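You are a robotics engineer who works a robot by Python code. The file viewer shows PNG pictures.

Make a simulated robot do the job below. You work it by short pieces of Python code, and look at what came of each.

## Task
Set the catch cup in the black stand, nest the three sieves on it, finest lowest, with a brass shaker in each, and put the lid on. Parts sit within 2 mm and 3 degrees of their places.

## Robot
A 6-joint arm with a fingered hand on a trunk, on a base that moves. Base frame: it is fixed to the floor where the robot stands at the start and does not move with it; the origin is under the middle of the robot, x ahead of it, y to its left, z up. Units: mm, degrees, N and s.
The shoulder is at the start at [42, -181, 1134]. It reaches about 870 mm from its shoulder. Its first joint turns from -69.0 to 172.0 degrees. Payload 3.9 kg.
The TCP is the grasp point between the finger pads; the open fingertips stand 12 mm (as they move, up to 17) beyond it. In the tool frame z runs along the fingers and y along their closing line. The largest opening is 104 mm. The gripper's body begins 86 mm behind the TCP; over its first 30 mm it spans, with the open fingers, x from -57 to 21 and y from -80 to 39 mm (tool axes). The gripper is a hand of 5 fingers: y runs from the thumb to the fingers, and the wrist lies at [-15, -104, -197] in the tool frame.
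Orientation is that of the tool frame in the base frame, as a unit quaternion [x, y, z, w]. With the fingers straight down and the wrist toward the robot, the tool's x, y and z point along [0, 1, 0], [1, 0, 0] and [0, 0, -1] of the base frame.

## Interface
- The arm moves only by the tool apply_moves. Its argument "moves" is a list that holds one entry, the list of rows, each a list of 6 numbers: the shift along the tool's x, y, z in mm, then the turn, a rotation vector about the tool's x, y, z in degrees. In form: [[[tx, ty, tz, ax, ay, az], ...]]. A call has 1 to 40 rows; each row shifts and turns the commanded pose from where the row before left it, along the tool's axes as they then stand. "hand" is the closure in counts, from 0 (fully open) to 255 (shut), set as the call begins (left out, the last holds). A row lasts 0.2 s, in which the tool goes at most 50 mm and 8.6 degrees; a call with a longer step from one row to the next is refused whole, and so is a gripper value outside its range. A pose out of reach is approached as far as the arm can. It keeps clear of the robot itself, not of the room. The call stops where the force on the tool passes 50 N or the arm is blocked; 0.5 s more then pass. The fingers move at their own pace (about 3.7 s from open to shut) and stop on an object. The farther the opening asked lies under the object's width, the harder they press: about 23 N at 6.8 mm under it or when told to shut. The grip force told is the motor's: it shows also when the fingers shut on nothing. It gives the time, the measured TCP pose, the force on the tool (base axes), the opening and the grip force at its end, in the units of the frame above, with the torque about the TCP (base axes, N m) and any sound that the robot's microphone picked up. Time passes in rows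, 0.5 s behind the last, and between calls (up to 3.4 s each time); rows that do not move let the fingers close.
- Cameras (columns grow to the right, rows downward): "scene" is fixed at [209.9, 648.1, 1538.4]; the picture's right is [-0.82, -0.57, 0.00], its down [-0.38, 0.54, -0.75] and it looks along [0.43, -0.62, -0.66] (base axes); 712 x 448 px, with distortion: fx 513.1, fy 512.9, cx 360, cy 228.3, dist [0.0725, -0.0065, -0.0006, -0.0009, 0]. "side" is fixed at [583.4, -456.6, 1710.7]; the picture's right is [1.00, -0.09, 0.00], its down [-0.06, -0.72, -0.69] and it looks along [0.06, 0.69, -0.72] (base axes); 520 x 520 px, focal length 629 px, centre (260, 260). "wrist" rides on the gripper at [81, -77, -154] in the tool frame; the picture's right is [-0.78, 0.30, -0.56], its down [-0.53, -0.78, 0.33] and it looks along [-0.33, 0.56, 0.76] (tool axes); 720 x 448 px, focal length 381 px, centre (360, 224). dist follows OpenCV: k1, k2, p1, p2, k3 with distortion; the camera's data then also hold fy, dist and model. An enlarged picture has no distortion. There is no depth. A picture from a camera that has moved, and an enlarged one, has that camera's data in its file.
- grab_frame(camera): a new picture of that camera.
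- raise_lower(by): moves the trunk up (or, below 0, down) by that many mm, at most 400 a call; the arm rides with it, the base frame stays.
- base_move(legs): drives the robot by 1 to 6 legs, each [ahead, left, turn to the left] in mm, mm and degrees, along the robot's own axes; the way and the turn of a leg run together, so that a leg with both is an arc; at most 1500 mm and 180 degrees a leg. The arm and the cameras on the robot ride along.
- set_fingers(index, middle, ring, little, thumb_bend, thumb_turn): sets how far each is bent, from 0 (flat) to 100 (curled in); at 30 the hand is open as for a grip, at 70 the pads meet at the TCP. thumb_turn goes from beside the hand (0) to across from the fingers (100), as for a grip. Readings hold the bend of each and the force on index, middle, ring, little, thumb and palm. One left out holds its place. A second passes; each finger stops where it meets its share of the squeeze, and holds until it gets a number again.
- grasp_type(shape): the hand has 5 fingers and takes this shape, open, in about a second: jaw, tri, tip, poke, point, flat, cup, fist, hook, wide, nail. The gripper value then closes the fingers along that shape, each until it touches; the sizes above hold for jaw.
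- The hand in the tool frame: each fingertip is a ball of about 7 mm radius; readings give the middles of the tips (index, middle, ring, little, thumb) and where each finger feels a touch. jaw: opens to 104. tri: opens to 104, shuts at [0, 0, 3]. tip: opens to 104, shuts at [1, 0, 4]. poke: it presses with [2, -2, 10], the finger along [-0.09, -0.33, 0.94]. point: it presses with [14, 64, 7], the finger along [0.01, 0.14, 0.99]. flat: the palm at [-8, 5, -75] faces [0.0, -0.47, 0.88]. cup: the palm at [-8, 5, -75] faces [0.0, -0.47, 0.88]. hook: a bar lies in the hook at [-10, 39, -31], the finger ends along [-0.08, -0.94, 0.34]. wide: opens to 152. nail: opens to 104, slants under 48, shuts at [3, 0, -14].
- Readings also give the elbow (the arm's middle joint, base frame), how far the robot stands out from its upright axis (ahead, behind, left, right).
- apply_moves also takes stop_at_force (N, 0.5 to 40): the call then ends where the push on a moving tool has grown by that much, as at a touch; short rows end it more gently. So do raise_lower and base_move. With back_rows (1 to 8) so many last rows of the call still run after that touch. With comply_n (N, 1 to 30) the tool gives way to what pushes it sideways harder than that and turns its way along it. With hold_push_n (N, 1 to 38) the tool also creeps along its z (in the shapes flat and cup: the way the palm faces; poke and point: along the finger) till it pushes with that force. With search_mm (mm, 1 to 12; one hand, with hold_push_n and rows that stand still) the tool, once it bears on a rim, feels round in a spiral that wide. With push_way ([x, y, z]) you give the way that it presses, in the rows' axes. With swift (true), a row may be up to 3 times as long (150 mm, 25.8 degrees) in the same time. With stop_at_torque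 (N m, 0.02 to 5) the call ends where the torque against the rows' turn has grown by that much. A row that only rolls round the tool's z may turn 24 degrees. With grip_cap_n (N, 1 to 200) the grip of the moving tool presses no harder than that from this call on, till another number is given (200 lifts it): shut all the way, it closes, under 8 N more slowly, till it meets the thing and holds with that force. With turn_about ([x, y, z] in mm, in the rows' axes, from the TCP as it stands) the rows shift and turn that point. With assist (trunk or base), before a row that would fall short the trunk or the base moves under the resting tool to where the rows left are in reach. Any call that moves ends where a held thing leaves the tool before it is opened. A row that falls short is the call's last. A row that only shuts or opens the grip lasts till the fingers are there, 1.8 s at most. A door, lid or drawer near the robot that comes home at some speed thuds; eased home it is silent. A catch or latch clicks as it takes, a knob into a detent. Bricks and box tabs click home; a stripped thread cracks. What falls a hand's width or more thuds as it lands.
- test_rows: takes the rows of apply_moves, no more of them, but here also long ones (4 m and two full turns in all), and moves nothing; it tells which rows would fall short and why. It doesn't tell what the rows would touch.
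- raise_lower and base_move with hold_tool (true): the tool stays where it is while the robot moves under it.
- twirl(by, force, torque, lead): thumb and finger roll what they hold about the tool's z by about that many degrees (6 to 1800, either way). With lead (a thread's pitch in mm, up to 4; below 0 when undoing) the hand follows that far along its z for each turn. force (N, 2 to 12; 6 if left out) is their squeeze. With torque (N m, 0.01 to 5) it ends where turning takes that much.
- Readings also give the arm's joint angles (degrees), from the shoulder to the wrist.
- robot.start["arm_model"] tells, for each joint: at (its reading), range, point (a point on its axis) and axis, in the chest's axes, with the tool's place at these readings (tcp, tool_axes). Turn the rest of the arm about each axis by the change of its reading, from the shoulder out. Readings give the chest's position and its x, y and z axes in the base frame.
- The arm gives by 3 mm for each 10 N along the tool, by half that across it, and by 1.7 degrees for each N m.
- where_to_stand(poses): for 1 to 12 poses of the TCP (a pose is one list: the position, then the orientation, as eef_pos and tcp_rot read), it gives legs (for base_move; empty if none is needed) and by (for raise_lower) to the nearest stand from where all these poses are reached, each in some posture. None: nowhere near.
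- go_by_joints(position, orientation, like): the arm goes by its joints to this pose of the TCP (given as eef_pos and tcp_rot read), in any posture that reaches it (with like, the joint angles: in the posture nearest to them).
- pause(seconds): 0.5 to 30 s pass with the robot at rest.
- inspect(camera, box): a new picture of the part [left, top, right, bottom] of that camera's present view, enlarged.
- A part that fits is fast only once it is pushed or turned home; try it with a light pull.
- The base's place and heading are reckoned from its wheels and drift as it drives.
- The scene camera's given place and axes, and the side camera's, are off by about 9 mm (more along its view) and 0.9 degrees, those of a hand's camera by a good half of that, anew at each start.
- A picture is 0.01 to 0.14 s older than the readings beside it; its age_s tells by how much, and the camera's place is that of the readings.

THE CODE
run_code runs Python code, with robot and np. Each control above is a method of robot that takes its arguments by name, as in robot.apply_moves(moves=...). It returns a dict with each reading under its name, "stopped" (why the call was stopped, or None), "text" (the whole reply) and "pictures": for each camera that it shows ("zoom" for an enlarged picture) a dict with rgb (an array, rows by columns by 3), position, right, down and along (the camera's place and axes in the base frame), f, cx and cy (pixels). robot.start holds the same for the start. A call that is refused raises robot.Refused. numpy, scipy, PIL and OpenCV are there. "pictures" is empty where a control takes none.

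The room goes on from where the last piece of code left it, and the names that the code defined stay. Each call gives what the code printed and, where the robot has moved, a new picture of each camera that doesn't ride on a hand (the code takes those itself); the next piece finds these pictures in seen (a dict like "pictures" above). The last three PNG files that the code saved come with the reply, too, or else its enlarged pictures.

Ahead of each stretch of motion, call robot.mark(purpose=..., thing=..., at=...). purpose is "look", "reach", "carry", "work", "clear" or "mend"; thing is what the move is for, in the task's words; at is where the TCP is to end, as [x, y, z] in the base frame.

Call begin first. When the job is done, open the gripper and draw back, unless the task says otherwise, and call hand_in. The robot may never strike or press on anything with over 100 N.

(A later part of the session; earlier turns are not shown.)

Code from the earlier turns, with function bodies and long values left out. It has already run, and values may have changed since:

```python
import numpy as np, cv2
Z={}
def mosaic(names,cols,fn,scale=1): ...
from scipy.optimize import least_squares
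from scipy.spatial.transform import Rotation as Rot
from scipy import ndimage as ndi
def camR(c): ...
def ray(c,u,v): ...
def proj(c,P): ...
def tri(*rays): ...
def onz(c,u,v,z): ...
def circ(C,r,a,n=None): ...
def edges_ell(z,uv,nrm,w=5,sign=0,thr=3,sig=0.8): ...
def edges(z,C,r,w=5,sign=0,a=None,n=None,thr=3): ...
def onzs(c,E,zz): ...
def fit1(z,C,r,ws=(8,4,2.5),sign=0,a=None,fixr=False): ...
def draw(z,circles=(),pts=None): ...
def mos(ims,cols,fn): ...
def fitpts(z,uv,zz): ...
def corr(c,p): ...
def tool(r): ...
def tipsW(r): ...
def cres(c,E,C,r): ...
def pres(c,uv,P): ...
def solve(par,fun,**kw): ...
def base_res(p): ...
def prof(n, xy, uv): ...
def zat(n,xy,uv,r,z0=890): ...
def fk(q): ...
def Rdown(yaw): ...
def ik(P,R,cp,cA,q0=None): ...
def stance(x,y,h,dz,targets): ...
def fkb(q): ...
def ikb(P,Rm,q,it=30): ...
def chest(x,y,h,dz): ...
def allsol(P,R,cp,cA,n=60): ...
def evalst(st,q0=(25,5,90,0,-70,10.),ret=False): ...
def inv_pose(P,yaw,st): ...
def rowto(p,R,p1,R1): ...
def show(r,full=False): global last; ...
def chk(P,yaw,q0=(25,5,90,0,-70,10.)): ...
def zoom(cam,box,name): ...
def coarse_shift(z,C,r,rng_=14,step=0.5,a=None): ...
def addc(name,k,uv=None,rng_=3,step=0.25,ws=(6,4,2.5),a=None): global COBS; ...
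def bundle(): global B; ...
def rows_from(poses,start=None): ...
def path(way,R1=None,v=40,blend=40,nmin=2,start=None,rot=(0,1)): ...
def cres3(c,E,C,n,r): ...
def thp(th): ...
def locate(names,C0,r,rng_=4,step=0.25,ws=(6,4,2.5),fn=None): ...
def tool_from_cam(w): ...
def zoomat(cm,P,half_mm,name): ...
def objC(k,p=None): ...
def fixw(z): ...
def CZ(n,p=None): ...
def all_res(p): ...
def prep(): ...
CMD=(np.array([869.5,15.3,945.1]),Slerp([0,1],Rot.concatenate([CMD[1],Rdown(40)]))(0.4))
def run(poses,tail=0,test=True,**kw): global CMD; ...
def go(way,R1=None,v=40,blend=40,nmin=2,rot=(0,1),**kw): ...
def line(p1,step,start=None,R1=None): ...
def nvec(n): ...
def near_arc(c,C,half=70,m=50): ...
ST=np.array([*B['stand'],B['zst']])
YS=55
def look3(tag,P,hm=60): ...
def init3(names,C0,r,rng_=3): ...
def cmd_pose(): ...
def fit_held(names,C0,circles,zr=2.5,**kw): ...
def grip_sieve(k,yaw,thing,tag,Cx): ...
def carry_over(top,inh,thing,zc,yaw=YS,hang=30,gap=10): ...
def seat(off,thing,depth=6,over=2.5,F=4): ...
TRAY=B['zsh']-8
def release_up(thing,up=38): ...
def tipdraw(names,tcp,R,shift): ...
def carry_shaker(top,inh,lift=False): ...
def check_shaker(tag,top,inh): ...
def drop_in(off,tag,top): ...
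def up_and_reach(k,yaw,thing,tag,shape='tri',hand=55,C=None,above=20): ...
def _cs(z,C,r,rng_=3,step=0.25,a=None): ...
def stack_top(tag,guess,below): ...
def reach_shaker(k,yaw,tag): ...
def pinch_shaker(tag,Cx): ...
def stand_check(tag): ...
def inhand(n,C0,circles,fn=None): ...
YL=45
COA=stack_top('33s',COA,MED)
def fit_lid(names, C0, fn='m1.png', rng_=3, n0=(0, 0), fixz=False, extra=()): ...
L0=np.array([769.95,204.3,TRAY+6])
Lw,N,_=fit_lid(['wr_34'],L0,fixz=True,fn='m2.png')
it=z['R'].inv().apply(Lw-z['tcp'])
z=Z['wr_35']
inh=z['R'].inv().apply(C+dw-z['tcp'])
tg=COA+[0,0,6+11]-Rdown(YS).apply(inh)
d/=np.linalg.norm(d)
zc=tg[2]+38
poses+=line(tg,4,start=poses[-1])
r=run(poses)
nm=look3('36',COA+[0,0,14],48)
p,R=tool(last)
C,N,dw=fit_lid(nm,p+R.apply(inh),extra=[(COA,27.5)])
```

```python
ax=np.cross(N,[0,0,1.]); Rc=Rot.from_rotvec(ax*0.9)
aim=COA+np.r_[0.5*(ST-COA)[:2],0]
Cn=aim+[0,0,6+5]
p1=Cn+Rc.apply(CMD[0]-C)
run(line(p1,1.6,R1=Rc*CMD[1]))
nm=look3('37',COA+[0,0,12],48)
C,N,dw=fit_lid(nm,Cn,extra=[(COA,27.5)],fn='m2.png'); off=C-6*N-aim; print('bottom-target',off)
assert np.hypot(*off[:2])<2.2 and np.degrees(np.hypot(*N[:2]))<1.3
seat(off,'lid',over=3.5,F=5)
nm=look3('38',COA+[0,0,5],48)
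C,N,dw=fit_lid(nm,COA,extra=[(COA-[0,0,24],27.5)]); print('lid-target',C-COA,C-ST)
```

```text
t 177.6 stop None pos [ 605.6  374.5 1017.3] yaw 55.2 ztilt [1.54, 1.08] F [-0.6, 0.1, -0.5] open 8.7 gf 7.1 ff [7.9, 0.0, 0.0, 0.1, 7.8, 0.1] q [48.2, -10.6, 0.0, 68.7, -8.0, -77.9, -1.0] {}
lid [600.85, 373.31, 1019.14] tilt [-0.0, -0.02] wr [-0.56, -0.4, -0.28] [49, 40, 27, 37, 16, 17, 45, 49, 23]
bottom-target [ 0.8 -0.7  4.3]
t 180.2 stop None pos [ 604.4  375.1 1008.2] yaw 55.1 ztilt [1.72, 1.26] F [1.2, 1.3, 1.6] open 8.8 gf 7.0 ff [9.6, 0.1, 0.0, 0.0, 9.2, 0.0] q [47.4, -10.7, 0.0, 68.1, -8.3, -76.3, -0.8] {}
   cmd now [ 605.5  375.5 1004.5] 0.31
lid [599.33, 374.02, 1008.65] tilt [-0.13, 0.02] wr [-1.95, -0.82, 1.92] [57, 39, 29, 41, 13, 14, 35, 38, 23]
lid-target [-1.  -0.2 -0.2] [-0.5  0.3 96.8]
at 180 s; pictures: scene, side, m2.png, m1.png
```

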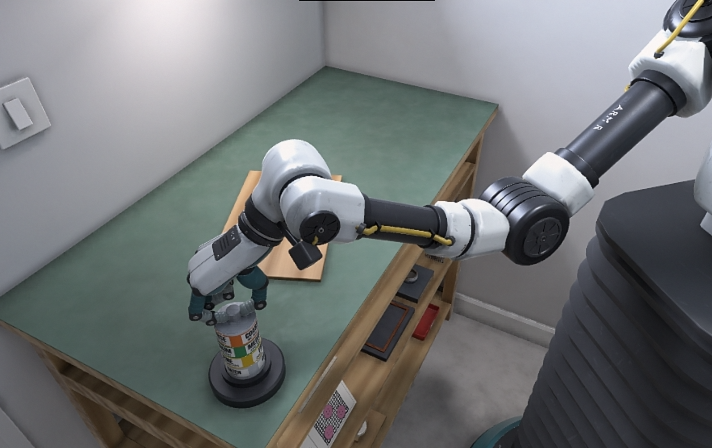

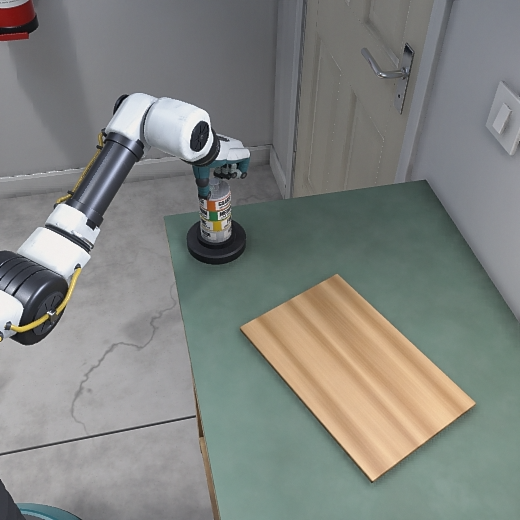

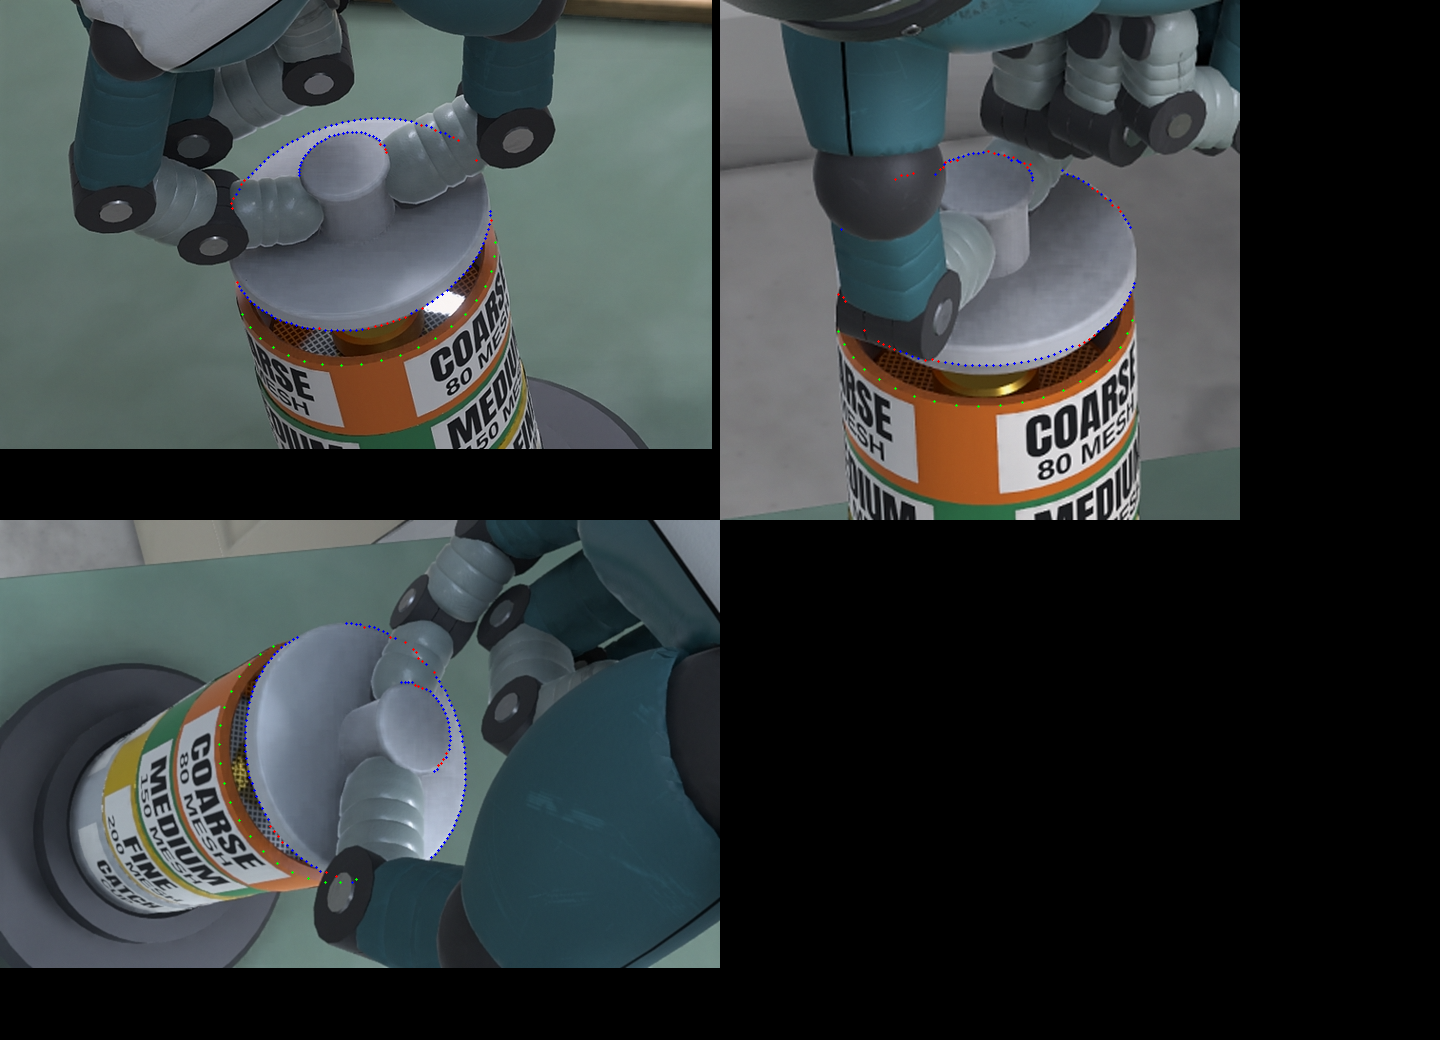

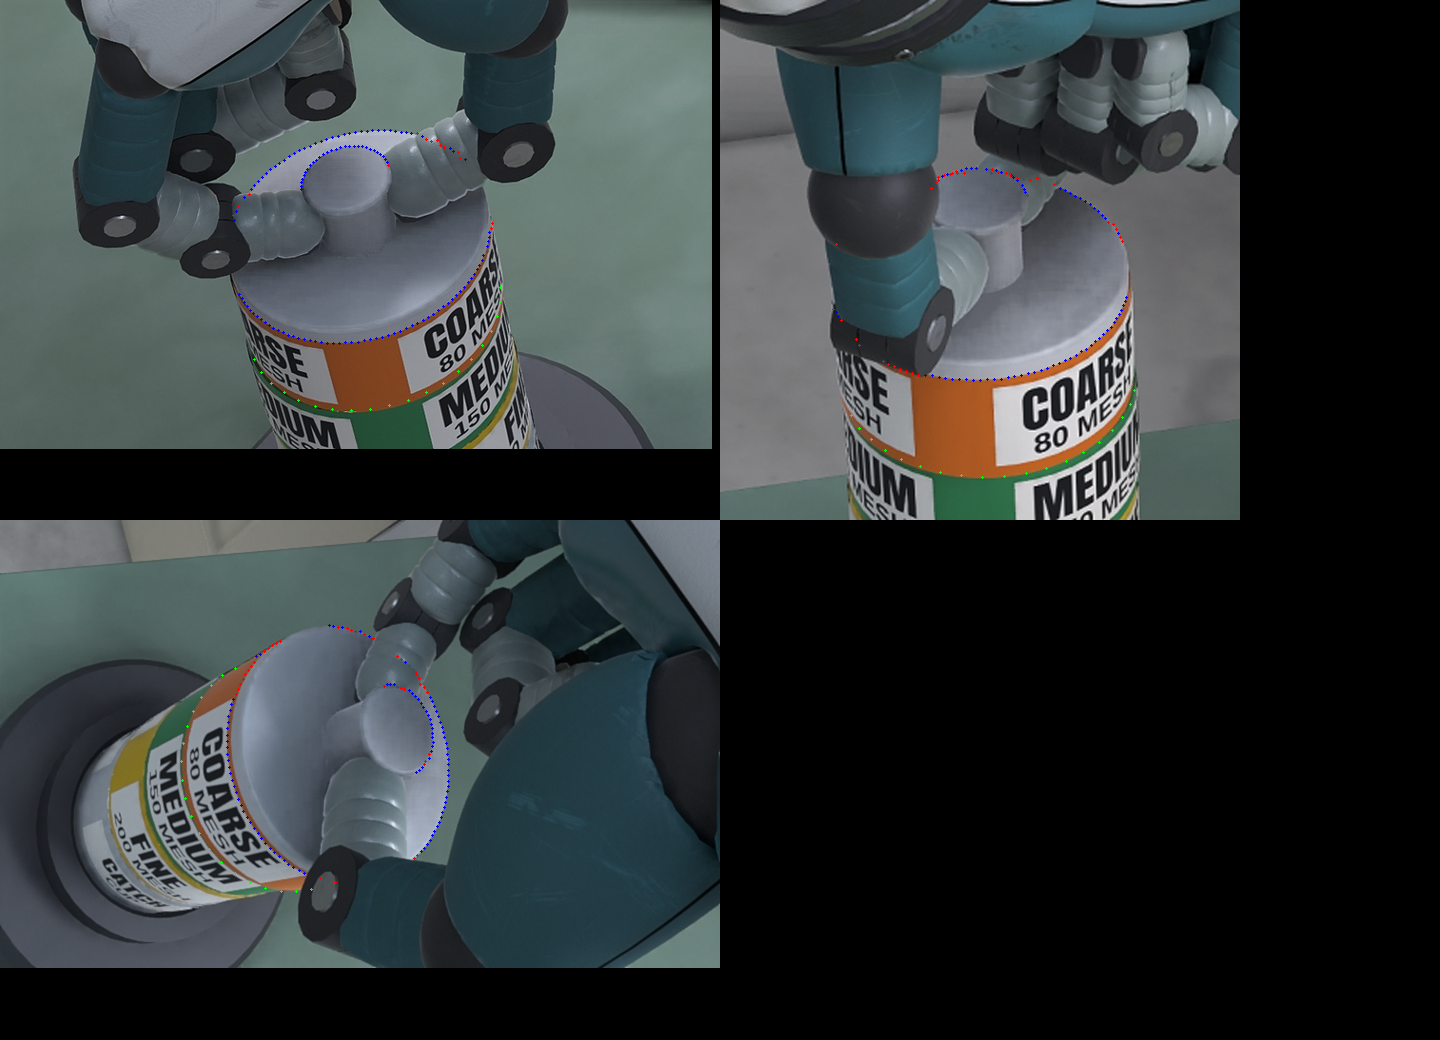

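```python
p=CMD[0]; end=p+[15,-110,120]
robot.mark(purpose='clear',thing='lid',at=end.tolist())
r=run([(p+[0,0,k],CMD[1]) for k in (1.5,3,4,4.5)],hand=168); print(r['fingertips'])
assert r['opening']>30 and max(r['finger forces'])<0.8
p=CMD[0]; poses=[(p+[0,0,k],CMD[1]) for k in (4,10,16,23)]
poses+=path([p+[0,0,85],end],None,v=28,blend=40,start=poses[-1])
run(poses)
for cm in ['sc','sd']: zoomat(cm,COA+[0,0,3],42,cm+'_39'); zoomat(cm,ST+[0,0,45],95,cm+'_40')
C,N,dw=fit_lid(['sc_39','sd_39'],COA); print('lid-stand',C-ST); stand_check('40t')
mosaic(['sc_40','sd_40'],2,'m2.png')
```

```text
t 181.3 stop None pos [ 604.1  375.6 1009.7] yaw 55.2 ztilt [1.43, 1.11] F [-0.1, -0.1, -0.3] open 36.5 gf 0.0 ff [0.0, 0.0, 0.0, 0.0, 0.0, 0.0] q [47.5, -10.7, 0.0, 68.2, -8.2, -76.7, -0.8] {}
[[2.4, 25.6, -13.6], [-7.3, -3.6, -49.5], [-25.8, -5.9, -60.1], [-37.5, -7.9, -64.2], [1.2, -26.1, -15.0]]
t 184.4 stop None pos [ 620.9  265.8 1124.6] yaw 55.2 ztilt [1.43, 1.11] F [-0.2, 0.3, 0.3] open 35.8 gf 0.0 ff [0.0, 0.0, 0.0, 0.1, 0.0, 0.1] q [48.0, -1.1, 0.0, 95.3, 1.6, -104.0, -3.8] {}
lid [599.62, 374.2, 1008.68] tilt [0.02, 0.13] wr [0.0, 0.0, 0.0] [60, 60, 23, 59, 36, 1]
lid-stand [-0.2  0.5 96.8]
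stand moved sc [0.02, 0.09, 0.0] 60 35.92
stand moved sd [0.0, 0.04, 0.0] 56 36.01
at 184 s; pictures: scene, side, m1.png, m2.png
```

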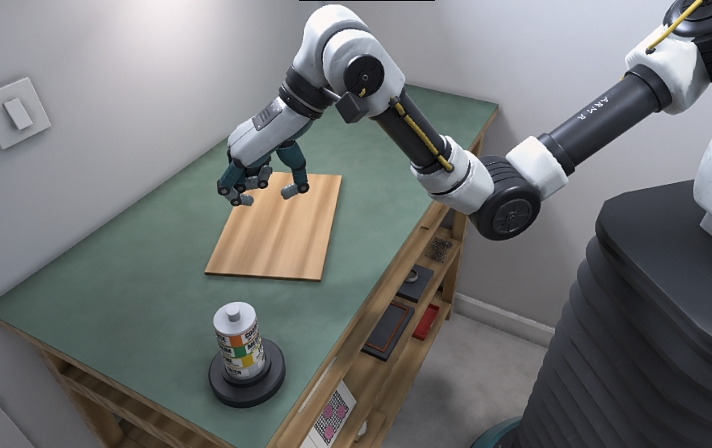

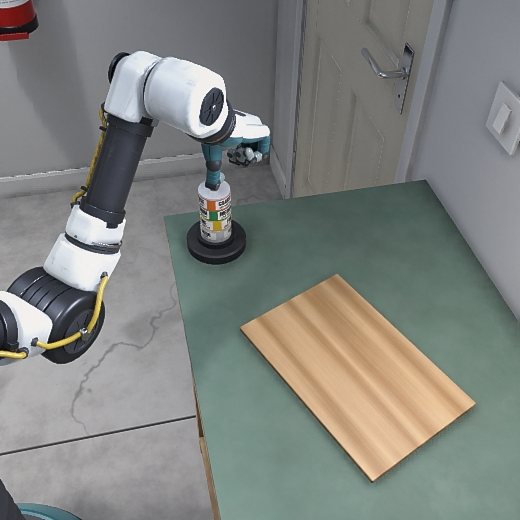

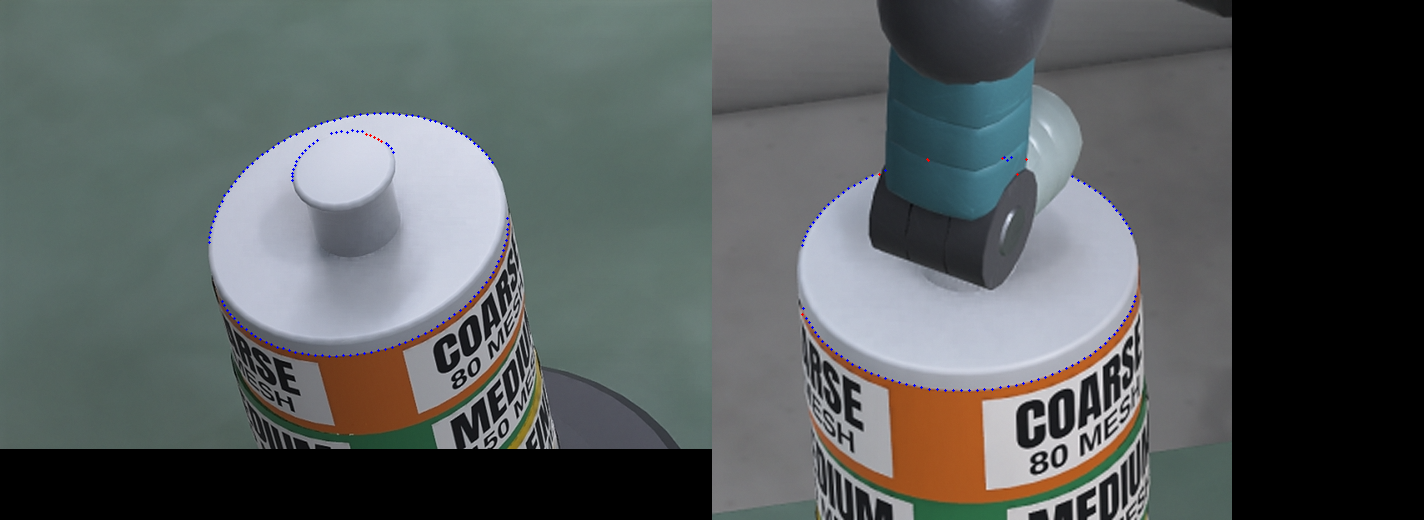

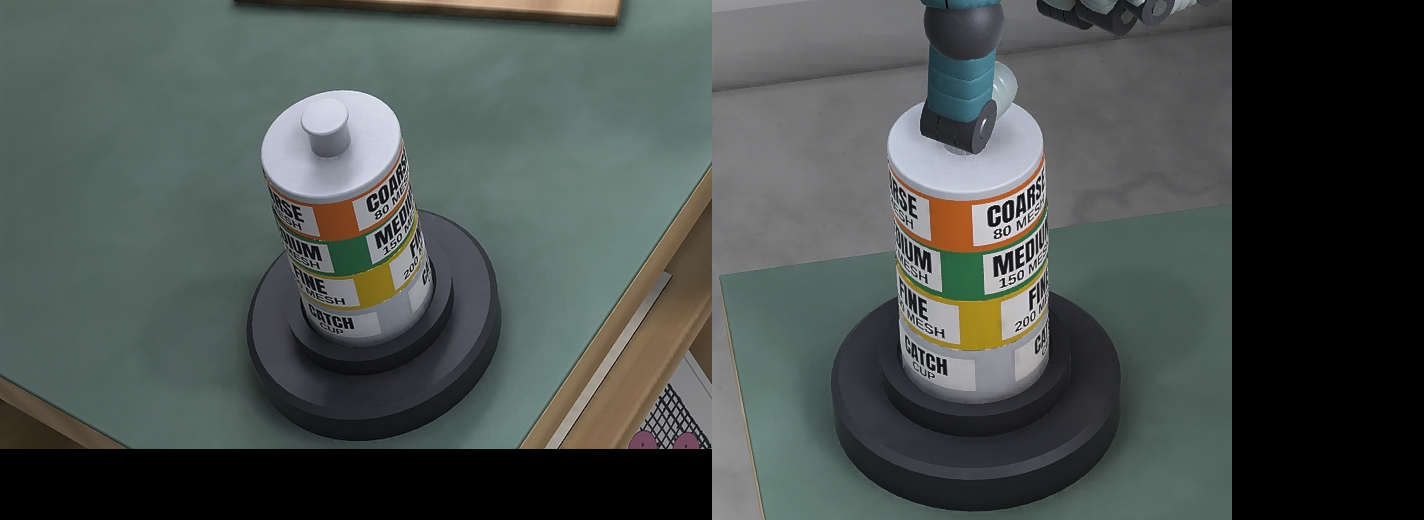

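```python
robot.mark(purpose='clear',thing='lid',at=CMD[0].tolist())
run([],tail=2,hand=0)
for cm in ['sc','sd']: zoomat(cm,ST+[0,0,50],70,cm+'_41')
for k,zz in [('cup/fine',25),('fine/med',49),('med/coarse',73),('coarse/lid',97)]:
    o=[]
    for cm in ['sc','sd']:
        c=CZ(cm+'_41'); C0=ST+[0,0,zz]; C,r,E,n,_=fit1(c,C0,27.5,ws=(3,2.5,2),a=near_arc(c,C0,70,60),fixr=True); o.append((np.round((C-ST)[:2],1).tolist(),int(n)))
    print(k,o)
mosaic(['sc_41','sd_41'],2,'m2.png')
```

```text
t 186.0 stop None pos [ 621.2  266.2 1124.9] yaw 55.2 ztilt [1.43, 1.11] F [0.6, 0.2, -0.2] open 98.0 gf 0.0 ff [0.0, 0.1, 0.0, 0.0, 0.0, 0.0] q [48.1, -1.1, 0.0, 95.2, 1.5, -103.9, -3.8] {'mean force': [-0.02, 0.01, 0.13]}
cup/fine [([0.4, 0.5], 54), ([0.5, 0.5], 58)]
fine/med [([-0.4, -0.8], 24), ([0.8, 0.9], 60)]
med/coarse [([-0.6, 0.0], 37), ([0.1, 0.3], 53)]
coarse/lid [([-0.3, 0.5], 60), ([-0.1, 0.3], 49)]
at 186 s; pictures: scene, side, m2.png
```

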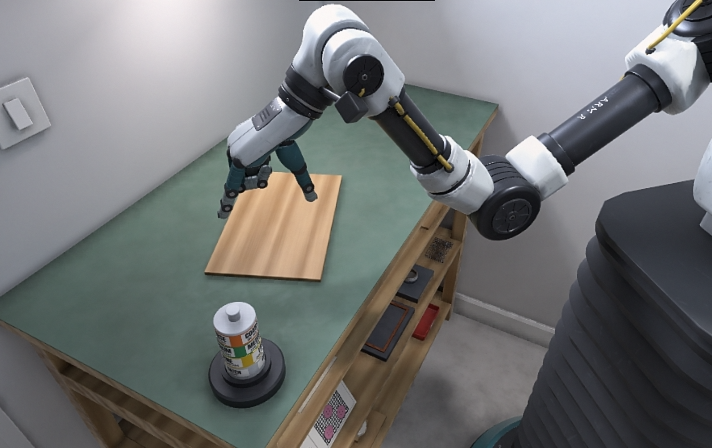

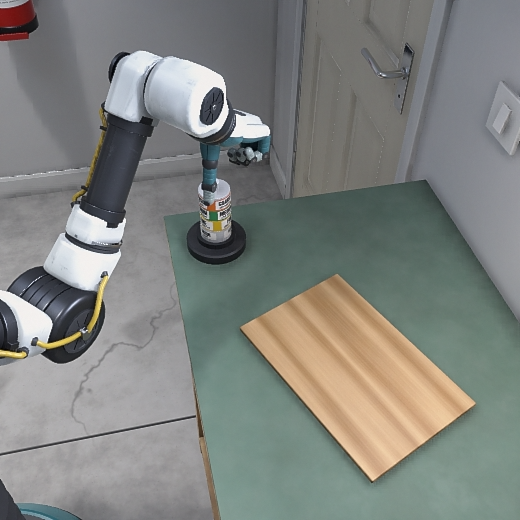

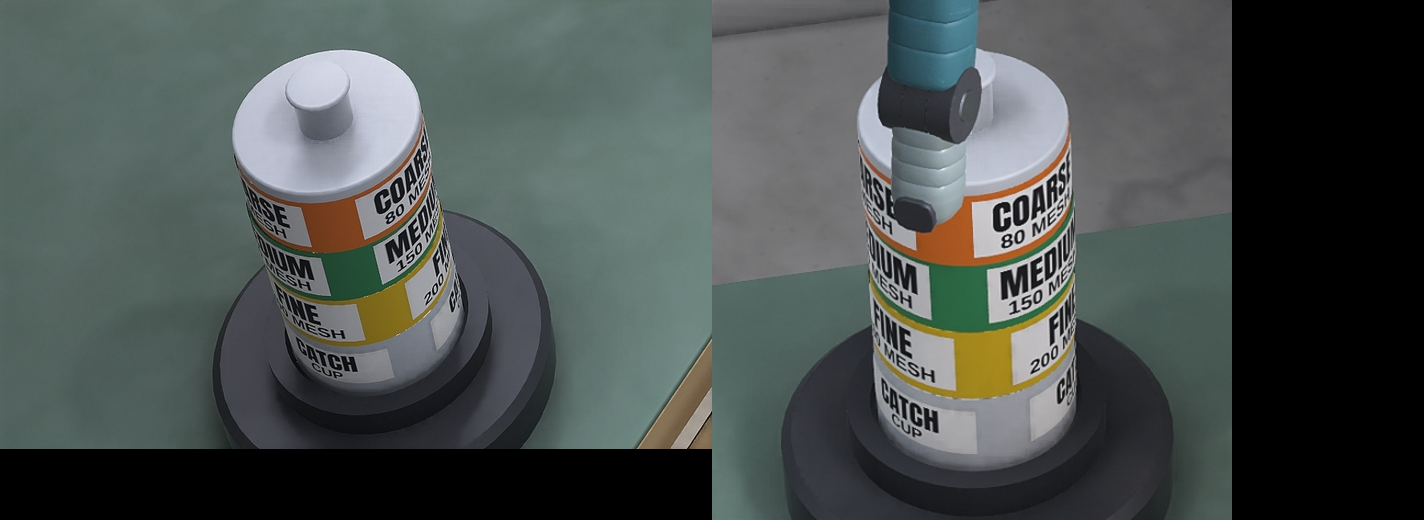

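Request:
hand_in()

```text
Handed in.
```

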